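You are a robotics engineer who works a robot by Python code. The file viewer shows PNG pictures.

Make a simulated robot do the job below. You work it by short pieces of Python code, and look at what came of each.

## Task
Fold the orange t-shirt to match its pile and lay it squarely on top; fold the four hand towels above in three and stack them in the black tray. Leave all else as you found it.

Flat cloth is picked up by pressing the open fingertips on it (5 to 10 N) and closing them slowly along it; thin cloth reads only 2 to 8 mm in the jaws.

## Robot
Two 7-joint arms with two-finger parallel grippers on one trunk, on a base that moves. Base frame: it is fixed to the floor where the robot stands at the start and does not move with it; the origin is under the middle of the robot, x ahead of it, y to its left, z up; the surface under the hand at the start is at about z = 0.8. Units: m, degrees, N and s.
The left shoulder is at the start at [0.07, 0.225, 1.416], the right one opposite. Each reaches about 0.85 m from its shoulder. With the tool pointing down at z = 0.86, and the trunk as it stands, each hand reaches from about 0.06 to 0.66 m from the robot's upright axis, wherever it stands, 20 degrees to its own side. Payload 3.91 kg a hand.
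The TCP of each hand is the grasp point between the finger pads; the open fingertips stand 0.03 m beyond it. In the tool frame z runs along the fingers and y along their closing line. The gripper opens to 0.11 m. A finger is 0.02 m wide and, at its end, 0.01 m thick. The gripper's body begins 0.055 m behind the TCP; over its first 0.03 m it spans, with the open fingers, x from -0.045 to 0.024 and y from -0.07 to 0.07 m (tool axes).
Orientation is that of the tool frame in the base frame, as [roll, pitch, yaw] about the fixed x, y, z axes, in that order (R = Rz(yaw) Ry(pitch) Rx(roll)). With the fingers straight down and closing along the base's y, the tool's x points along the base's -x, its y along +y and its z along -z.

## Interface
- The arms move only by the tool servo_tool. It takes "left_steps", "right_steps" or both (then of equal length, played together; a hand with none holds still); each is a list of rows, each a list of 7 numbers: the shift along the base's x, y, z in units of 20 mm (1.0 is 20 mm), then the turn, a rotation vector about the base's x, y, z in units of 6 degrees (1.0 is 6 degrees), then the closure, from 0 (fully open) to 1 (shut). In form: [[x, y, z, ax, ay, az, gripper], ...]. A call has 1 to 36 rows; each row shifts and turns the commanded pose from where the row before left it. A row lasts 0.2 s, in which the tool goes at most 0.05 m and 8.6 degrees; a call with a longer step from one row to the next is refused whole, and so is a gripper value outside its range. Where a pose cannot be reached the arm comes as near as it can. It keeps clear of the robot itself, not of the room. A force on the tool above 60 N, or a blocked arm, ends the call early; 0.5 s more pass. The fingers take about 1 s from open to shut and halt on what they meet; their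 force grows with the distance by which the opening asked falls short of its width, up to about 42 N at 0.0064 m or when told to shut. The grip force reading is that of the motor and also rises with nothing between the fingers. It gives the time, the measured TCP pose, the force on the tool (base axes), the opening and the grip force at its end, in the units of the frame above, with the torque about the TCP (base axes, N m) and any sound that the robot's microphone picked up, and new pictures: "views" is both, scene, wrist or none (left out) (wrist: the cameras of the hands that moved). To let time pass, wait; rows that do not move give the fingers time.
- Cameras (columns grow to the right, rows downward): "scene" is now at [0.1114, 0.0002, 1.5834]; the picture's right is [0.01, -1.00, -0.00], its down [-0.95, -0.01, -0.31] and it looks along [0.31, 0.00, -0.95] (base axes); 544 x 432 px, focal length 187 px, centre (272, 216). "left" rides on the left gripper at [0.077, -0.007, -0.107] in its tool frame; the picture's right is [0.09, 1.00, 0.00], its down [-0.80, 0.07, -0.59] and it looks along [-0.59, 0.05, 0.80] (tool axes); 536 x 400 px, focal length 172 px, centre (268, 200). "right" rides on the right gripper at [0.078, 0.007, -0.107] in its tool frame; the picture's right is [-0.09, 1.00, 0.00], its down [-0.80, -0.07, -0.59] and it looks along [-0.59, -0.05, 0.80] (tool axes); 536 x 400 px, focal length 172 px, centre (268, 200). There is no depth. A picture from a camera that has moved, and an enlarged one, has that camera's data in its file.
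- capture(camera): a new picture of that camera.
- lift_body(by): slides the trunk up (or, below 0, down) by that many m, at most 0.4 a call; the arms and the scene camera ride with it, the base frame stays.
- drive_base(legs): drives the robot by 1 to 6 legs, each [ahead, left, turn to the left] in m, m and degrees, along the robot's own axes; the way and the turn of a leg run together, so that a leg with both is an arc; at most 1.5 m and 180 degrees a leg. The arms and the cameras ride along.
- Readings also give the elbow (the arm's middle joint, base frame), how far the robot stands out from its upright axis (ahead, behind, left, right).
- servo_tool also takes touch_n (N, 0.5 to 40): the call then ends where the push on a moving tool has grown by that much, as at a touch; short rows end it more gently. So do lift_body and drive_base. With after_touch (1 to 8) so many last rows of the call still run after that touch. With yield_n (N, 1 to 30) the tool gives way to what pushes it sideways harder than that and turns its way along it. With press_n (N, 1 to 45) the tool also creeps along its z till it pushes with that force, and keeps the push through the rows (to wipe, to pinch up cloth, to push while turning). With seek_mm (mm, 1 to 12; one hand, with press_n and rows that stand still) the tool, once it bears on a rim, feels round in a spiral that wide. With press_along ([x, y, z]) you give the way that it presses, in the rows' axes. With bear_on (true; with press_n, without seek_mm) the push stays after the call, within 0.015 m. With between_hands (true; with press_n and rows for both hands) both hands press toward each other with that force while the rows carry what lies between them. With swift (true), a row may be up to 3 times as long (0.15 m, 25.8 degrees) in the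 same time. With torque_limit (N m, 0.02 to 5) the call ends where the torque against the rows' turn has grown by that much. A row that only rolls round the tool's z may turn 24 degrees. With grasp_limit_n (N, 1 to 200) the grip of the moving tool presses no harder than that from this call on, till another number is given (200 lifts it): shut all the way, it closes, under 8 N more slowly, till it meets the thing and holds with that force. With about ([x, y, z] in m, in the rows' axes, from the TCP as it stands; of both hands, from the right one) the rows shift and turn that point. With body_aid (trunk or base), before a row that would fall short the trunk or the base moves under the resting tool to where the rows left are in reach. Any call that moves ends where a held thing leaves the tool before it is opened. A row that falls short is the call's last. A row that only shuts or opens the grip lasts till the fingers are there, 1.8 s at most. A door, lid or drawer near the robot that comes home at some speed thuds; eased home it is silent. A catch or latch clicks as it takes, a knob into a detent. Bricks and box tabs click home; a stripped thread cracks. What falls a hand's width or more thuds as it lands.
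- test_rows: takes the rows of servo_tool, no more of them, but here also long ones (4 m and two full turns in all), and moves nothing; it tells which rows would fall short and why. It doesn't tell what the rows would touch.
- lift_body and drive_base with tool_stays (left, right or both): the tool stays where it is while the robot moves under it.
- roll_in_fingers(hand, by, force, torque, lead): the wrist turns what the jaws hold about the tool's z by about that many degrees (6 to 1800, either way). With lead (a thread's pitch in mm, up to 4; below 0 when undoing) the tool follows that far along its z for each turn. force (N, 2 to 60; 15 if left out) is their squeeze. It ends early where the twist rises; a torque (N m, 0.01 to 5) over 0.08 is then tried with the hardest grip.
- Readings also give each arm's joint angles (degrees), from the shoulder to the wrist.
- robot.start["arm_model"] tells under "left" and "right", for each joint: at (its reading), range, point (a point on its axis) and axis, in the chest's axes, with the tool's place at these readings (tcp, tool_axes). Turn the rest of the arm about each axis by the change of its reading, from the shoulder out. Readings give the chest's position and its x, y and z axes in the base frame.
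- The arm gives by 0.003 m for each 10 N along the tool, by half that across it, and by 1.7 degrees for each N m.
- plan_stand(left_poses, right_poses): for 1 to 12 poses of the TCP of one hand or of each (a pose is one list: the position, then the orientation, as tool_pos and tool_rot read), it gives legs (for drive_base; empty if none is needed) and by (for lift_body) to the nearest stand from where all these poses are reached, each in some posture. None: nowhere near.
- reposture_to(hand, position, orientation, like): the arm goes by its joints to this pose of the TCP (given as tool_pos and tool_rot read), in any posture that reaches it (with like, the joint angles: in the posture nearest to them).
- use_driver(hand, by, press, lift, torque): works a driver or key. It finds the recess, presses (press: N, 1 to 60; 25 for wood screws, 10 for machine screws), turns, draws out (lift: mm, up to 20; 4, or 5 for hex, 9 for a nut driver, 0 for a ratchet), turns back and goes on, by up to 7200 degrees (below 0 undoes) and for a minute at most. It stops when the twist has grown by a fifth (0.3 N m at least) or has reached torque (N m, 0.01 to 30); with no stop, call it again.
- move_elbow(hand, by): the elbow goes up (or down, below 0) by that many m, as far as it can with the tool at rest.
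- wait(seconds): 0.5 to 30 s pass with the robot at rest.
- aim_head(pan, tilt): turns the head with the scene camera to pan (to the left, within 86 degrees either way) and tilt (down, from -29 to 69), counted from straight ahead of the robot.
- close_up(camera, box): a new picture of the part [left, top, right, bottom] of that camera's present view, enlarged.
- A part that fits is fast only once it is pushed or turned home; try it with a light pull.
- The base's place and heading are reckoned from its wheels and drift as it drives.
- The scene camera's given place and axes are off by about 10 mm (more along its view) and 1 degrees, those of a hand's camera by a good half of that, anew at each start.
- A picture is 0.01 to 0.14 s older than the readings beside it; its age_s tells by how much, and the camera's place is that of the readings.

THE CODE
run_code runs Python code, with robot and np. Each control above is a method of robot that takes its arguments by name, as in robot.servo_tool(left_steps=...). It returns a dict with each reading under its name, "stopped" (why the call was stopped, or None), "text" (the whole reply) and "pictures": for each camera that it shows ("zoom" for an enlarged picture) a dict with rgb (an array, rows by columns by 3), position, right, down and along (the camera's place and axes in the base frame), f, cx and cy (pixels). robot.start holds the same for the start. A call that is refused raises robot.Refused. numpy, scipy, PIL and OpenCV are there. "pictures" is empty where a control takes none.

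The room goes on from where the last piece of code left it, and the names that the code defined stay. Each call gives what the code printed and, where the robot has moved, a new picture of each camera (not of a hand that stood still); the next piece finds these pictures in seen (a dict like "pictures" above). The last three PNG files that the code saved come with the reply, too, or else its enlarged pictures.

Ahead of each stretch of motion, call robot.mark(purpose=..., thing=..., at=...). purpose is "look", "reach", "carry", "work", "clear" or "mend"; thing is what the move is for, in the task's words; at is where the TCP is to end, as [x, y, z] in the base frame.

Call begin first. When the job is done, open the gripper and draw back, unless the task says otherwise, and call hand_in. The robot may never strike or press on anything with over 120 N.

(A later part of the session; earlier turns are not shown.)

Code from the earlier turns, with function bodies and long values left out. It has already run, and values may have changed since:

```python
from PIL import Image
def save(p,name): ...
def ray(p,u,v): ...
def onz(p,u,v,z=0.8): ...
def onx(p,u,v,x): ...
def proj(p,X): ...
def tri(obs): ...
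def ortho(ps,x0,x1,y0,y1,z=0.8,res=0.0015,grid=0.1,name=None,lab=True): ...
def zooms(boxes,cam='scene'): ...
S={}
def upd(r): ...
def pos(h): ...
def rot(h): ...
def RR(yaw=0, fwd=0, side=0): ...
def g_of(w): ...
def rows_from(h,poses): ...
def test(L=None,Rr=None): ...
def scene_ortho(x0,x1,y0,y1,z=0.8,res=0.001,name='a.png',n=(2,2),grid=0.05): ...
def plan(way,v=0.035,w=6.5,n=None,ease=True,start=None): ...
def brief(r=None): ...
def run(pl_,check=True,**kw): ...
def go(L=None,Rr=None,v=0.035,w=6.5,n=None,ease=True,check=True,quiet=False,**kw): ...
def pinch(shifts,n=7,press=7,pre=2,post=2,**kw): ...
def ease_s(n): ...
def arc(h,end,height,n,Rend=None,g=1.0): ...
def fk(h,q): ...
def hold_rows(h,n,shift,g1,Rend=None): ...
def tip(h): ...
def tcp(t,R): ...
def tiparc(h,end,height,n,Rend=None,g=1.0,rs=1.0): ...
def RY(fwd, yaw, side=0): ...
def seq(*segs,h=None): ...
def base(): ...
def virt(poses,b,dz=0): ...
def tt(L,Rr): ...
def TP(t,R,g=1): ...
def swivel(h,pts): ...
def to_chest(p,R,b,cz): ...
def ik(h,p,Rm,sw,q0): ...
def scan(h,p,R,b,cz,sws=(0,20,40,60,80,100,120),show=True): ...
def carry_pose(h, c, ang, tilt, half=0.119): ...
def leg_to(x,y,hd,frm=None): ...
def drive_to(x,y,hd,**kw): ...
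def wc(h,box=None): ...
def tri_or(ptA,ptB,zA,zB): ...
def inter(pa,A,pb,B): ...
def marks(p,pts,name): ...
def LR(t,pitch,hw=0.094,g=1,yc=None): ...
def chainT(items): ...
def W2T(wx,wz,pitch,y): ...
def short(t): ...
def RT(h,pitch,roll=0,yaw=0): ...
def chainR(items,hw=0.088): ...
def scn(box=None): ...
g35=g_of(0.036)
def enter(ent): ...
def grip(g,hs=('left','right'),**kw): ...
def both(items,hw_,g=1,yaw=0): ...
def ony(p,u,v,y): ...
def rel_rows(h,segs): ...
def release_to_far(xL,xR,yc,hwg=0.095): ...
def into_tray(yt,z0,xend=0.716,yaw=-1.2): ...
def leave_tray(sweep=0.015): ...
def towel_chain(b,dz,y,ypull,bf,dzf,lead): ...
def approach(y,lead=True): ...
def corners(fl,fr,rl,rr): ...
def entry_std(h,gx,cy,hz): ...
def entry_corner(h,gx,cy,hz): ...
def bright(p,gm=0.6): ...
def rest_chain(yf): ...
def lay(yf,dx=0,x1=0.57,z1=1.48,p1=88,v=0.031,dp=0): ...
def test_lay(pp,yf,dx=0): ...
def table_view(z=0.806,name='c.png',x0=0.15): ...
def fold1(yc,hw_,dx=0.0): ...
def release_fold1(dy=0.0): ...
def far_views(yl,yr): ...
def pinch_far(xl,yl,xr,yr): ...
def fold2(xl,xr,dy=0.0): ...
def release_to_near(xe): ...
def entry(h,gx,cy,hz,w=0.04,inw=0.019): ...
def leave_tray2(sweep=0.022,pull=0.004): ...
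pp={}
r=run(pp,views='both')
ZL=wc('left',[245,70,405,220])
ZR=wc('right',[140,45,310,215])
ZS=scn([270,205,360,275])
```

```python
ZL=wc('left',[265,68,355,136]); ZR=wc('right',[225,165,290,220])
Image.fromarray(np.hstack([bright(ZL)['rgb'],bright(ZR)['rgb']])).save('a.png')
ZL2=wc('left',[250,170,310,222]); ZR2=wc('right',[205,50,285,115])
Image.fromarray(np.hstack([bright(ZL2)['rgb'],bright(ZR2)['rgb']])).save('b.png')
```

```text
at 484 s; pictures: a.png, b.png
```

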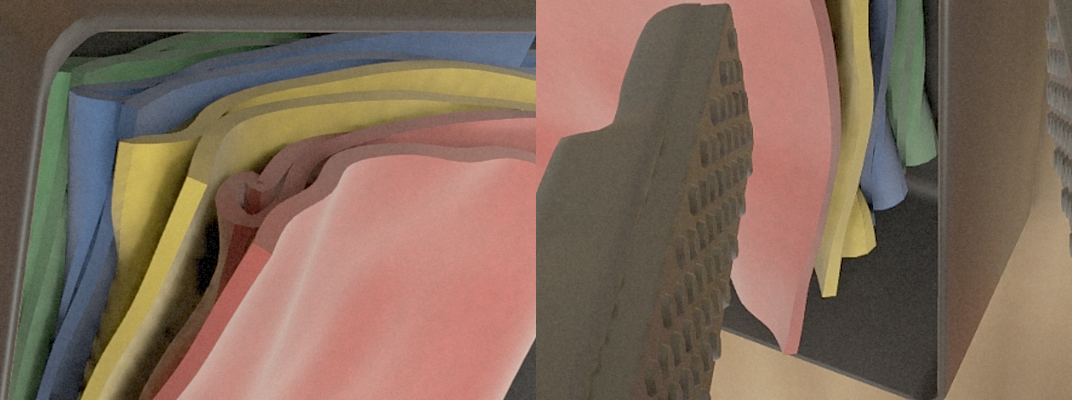

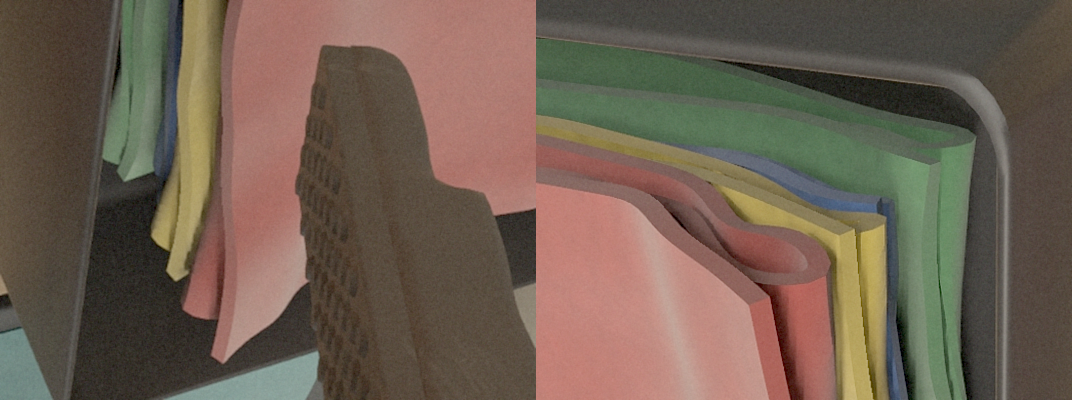

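```python
print('red hem L',tri([(ZL,262,247),(ZR,254,353)]),'yellow hem L',tri([(ZL,197,180),(ZR,293,296)]),'yellow fold L',tri([(ZL,120,143),(ZR,338,245)]),'blue fold L',tri([(ZL,72,92),(ZR,371,197)]))
print('red hem R',tri([(ZL2,218,360),(ZR2,760-536,300)]),'red fold R',tri([(ZL2,183,308),(ZR2,830-536,266)]),'yellow hem R',tri([(ZL2,172,277),(ZR2,845-536,234)]),'green fold R',tri([(ZL2,104,158),(ZR2,975-536,137)]))
ZLa=wc('left',[245,70,405,220]); ZRa=wc('right',[140,45,310,215])
print('red far L',tri([(ZLa,398,66),(ZS,83,116),(ZRa,778-536,341)]),'red far R',tri([(ZRa,648-536,68),(ZS,410,127),(ZLa,246,339)]))
```

```text
red hem L [ 0.6687 -0.5033  0.9   ] yellow hem L [ 0.667  -0.5016  0.8758] yellow fold L [ 0.6609 -0.5034  0.8536] blue fold L [ 0.6593 -0.5021  0.831 ]
red hem R [ 0.6556 -0.7452  0.8945] red fold R [ 0.6521 -0.7431  0.8754] yellow hem R [ 0.654  -0.7439  0.8639] green fold R [ 0.6495 -0.7433  0.8137]
red far L [ 0.7962 -0.5102  0.8782] red far R [ 0.7892 -0.7535  0.8754]
at 484 s; pictures: 956_zoom.png, 957_zoom.png
```

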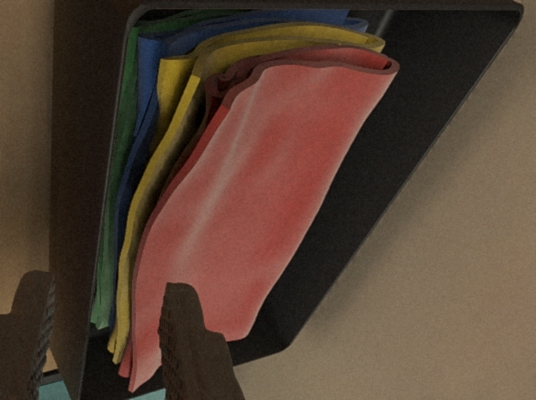

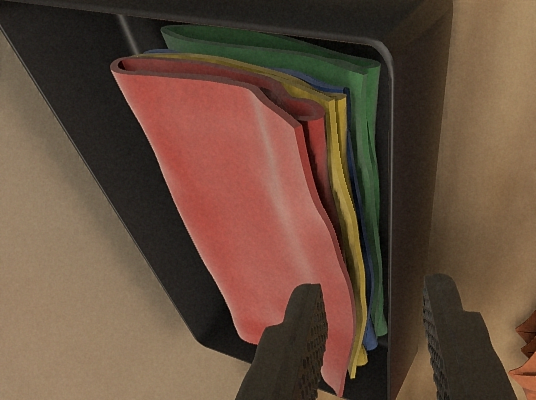

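```python
P={'left':np.array([0.683,-0.525]),'right':np.array([0.671,-0.724])}
way={}
for h in P:
    x,y=P[h]; R=RT(h,8,0,-2)
    way[h]=[TP([x-0.025,y,0.95],RT(h,14,5,-2),0.9),TP([x,y,0.915],R,1.0)]
p1=plan(way,v=0.025,w=6)
pp={}
for h in P:
    x,y=P[h]; R=RT(h,8,0,-2)
    dn=[TP([x-dx_,y,z_],R,1.0) for dx_,z_ in [(0.0005,0.903),(0.002,0.892),(0.005,0.882),(0.007,0.874),(0.009,0.868),(0.010,0.864),(0.010,0.864),(0.010,0.864)]]
    pp[h]=p1[h]+dn
print(len(pp['left']))
robot.mark(purpose="mend",thing="red hand towel, raised corners",at=list(map(float,pp['left'][-1][0])))
r=run(pp,views='both'); brief(r)
ZL=wc('left',[190,110,400,250]); ZR=wc('right',[140,100,350,240])
Image.fromarray(np.hstack([bright(ZL)['rgb'],bright(ZR)['rgb']])).save('a.png')
```

```text
15
left [ 0.6686 -0.5247  0.8938] [171.8, 0.1, 87.7] F [0.5, -0.4, 1.0] w 0.0 gf 30.5 elb [0.524, -0.285, 1.284]
right [ 0.6564 -0.7233  0.894 ] [-171.7, 0.2, -92.0] F [0.5, 2.2, 0.9] w 0.0 gf 32.5 elb [0.455, -0.889, 1.327]
t 486.9 base [0.1696, -0.4607, 0.1] chest [0.1748, -0.461, 1.3644]
  > left joints allow a turn about the tool's z of: [260.0, -190.0]
  > right joints allow a turn about the tool's z of: [140.0, -230.0]
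  > stops so far: 1
at 487 s; pictures: scene, right, left, a.png
```

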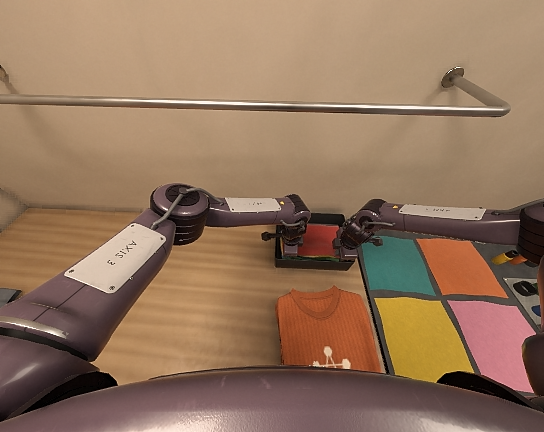

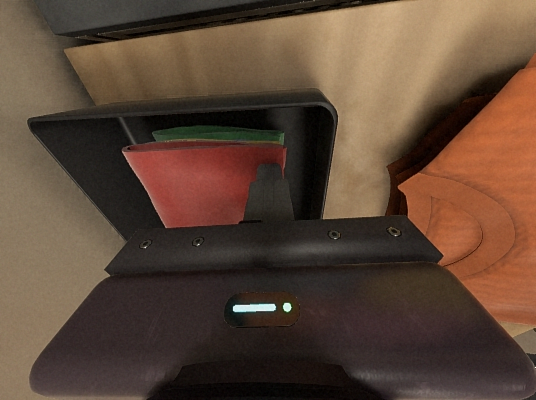

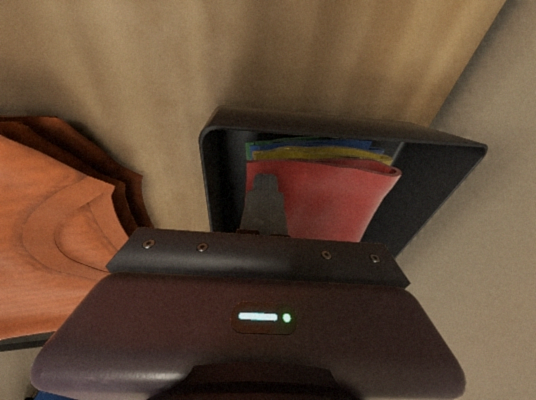

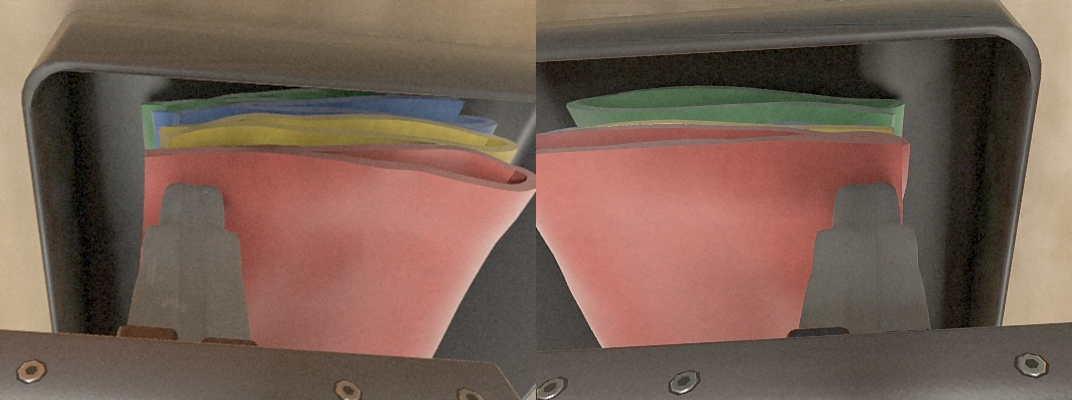

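```python
tl,tr=tip('left'),tip('right')
L=[TP(tl+[0,0,0.03],rot('left'),1.0),TP(tl+[-0.02,0.01,0.085],RT('left',12,3),0.75),TP([0.52,-0.38,1.04],RT('left',25,14),0.0)]
Rr=[TP(tr+[0,0,0.03],rot('right'),1.0),TP(tr+[-0.02,0,0.085],RT('right',12,3),0.75),TP([0.53,-0.74,1.04],RT('right',25,14),0.0)]
robot.mark(purpose="clear",thing="stack of hand towels in the black tray",at=list(map(float,L[-1][0])))
r=go(L,Rr,v=0.025,views='both')
ps,raw=scene_ortho(0.5,0.98,-0.85,-0.35,z=0.87,name='c.png')
ZS=scn([265,200,365,280]); save(ZS,'b.png')
```

```text
left [ 0.5085 -0.3725  1.0658] [154.8, 12.6, 84.0] F [-0.6, -0.9, -0.7] w 0.1094 gf 0.1 elb [0.459, -0.029, 1.37]
right [ 0.5184 -0.7469  1.0659] [-154.8, 12.4, -84.4] F [0.9, 3.1, 0.4] w 0.11 gf 0.0 elb [0.18, -0.978, 1.342]
t 491.1 base [0.1696, -0.4607, 0.1] chest [0.1723, -0.46, 1.3662]
  > left joints allow a turn about the tool's z of: [270.0, -90.0]
  > right joints allow a turn about the tool's z of: [150.0, -190.0]
  > stops so far: 1
at 491 s; pictures: scene, right, left, c.png, b.png
```

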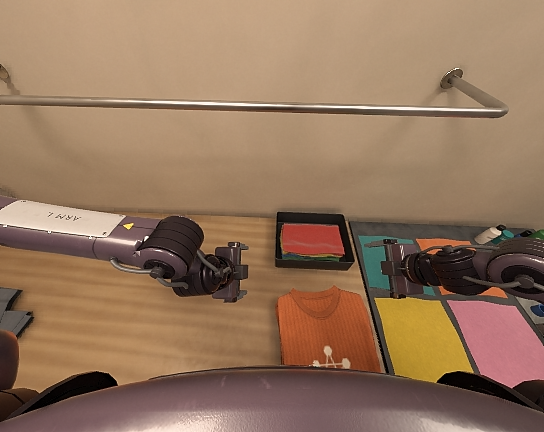

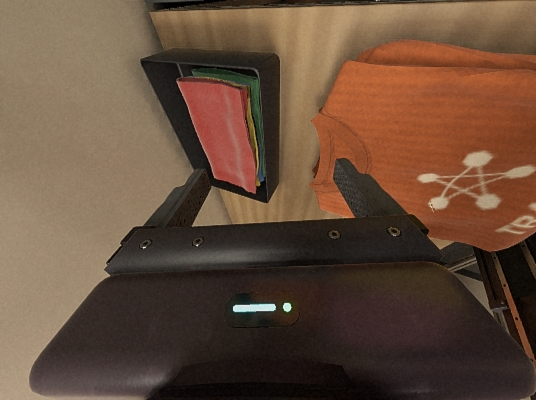

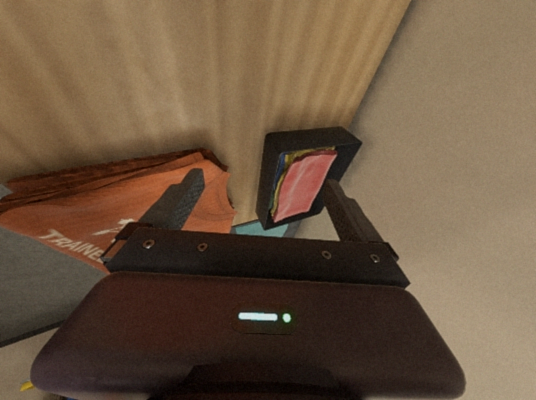

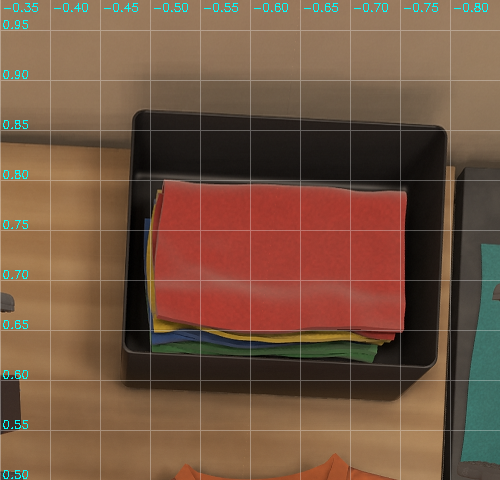

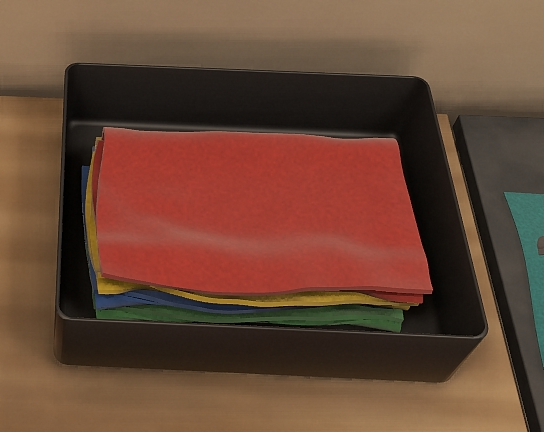

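```python
ZL=wc('left',[260,135,350,232]); ZR=wc('right',[160,55,285,205])
Image.fromarray(np.hstack([bright(ZL)['rgb'],bright(ZR)['rgb']])).save('a.png')
save(bright(wc('right',[300,20,536,260])),'b.png')
save(bright(wc('left',[0,130,250,290])),'c.png')
print(S['left_grip_width'],S['right_grip_width'])
```

```text
0.1094 0.11
at 491 s; pictures: a.png, b.png, c.png
```

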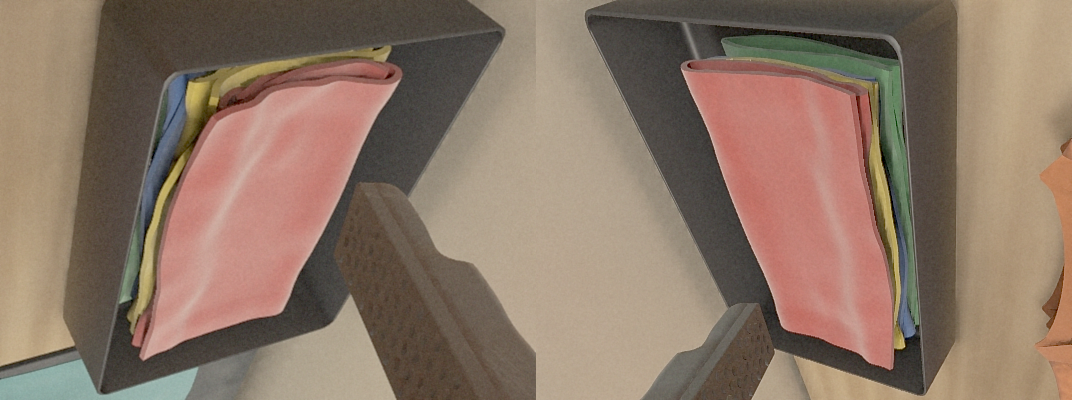

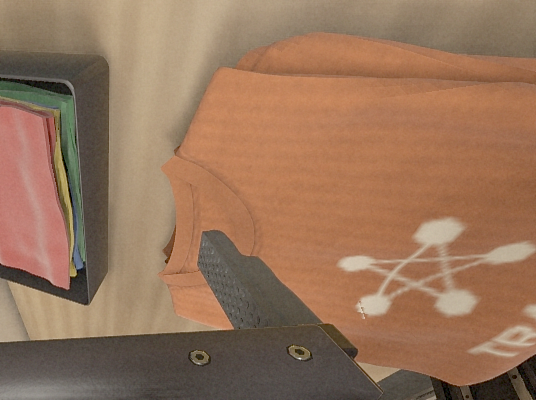

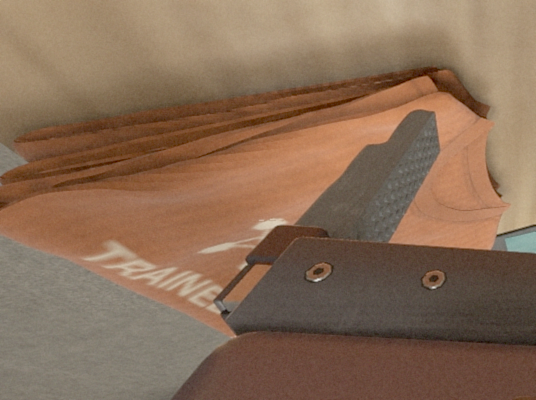

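Request:
hand_in()

```text
Handed in.
```

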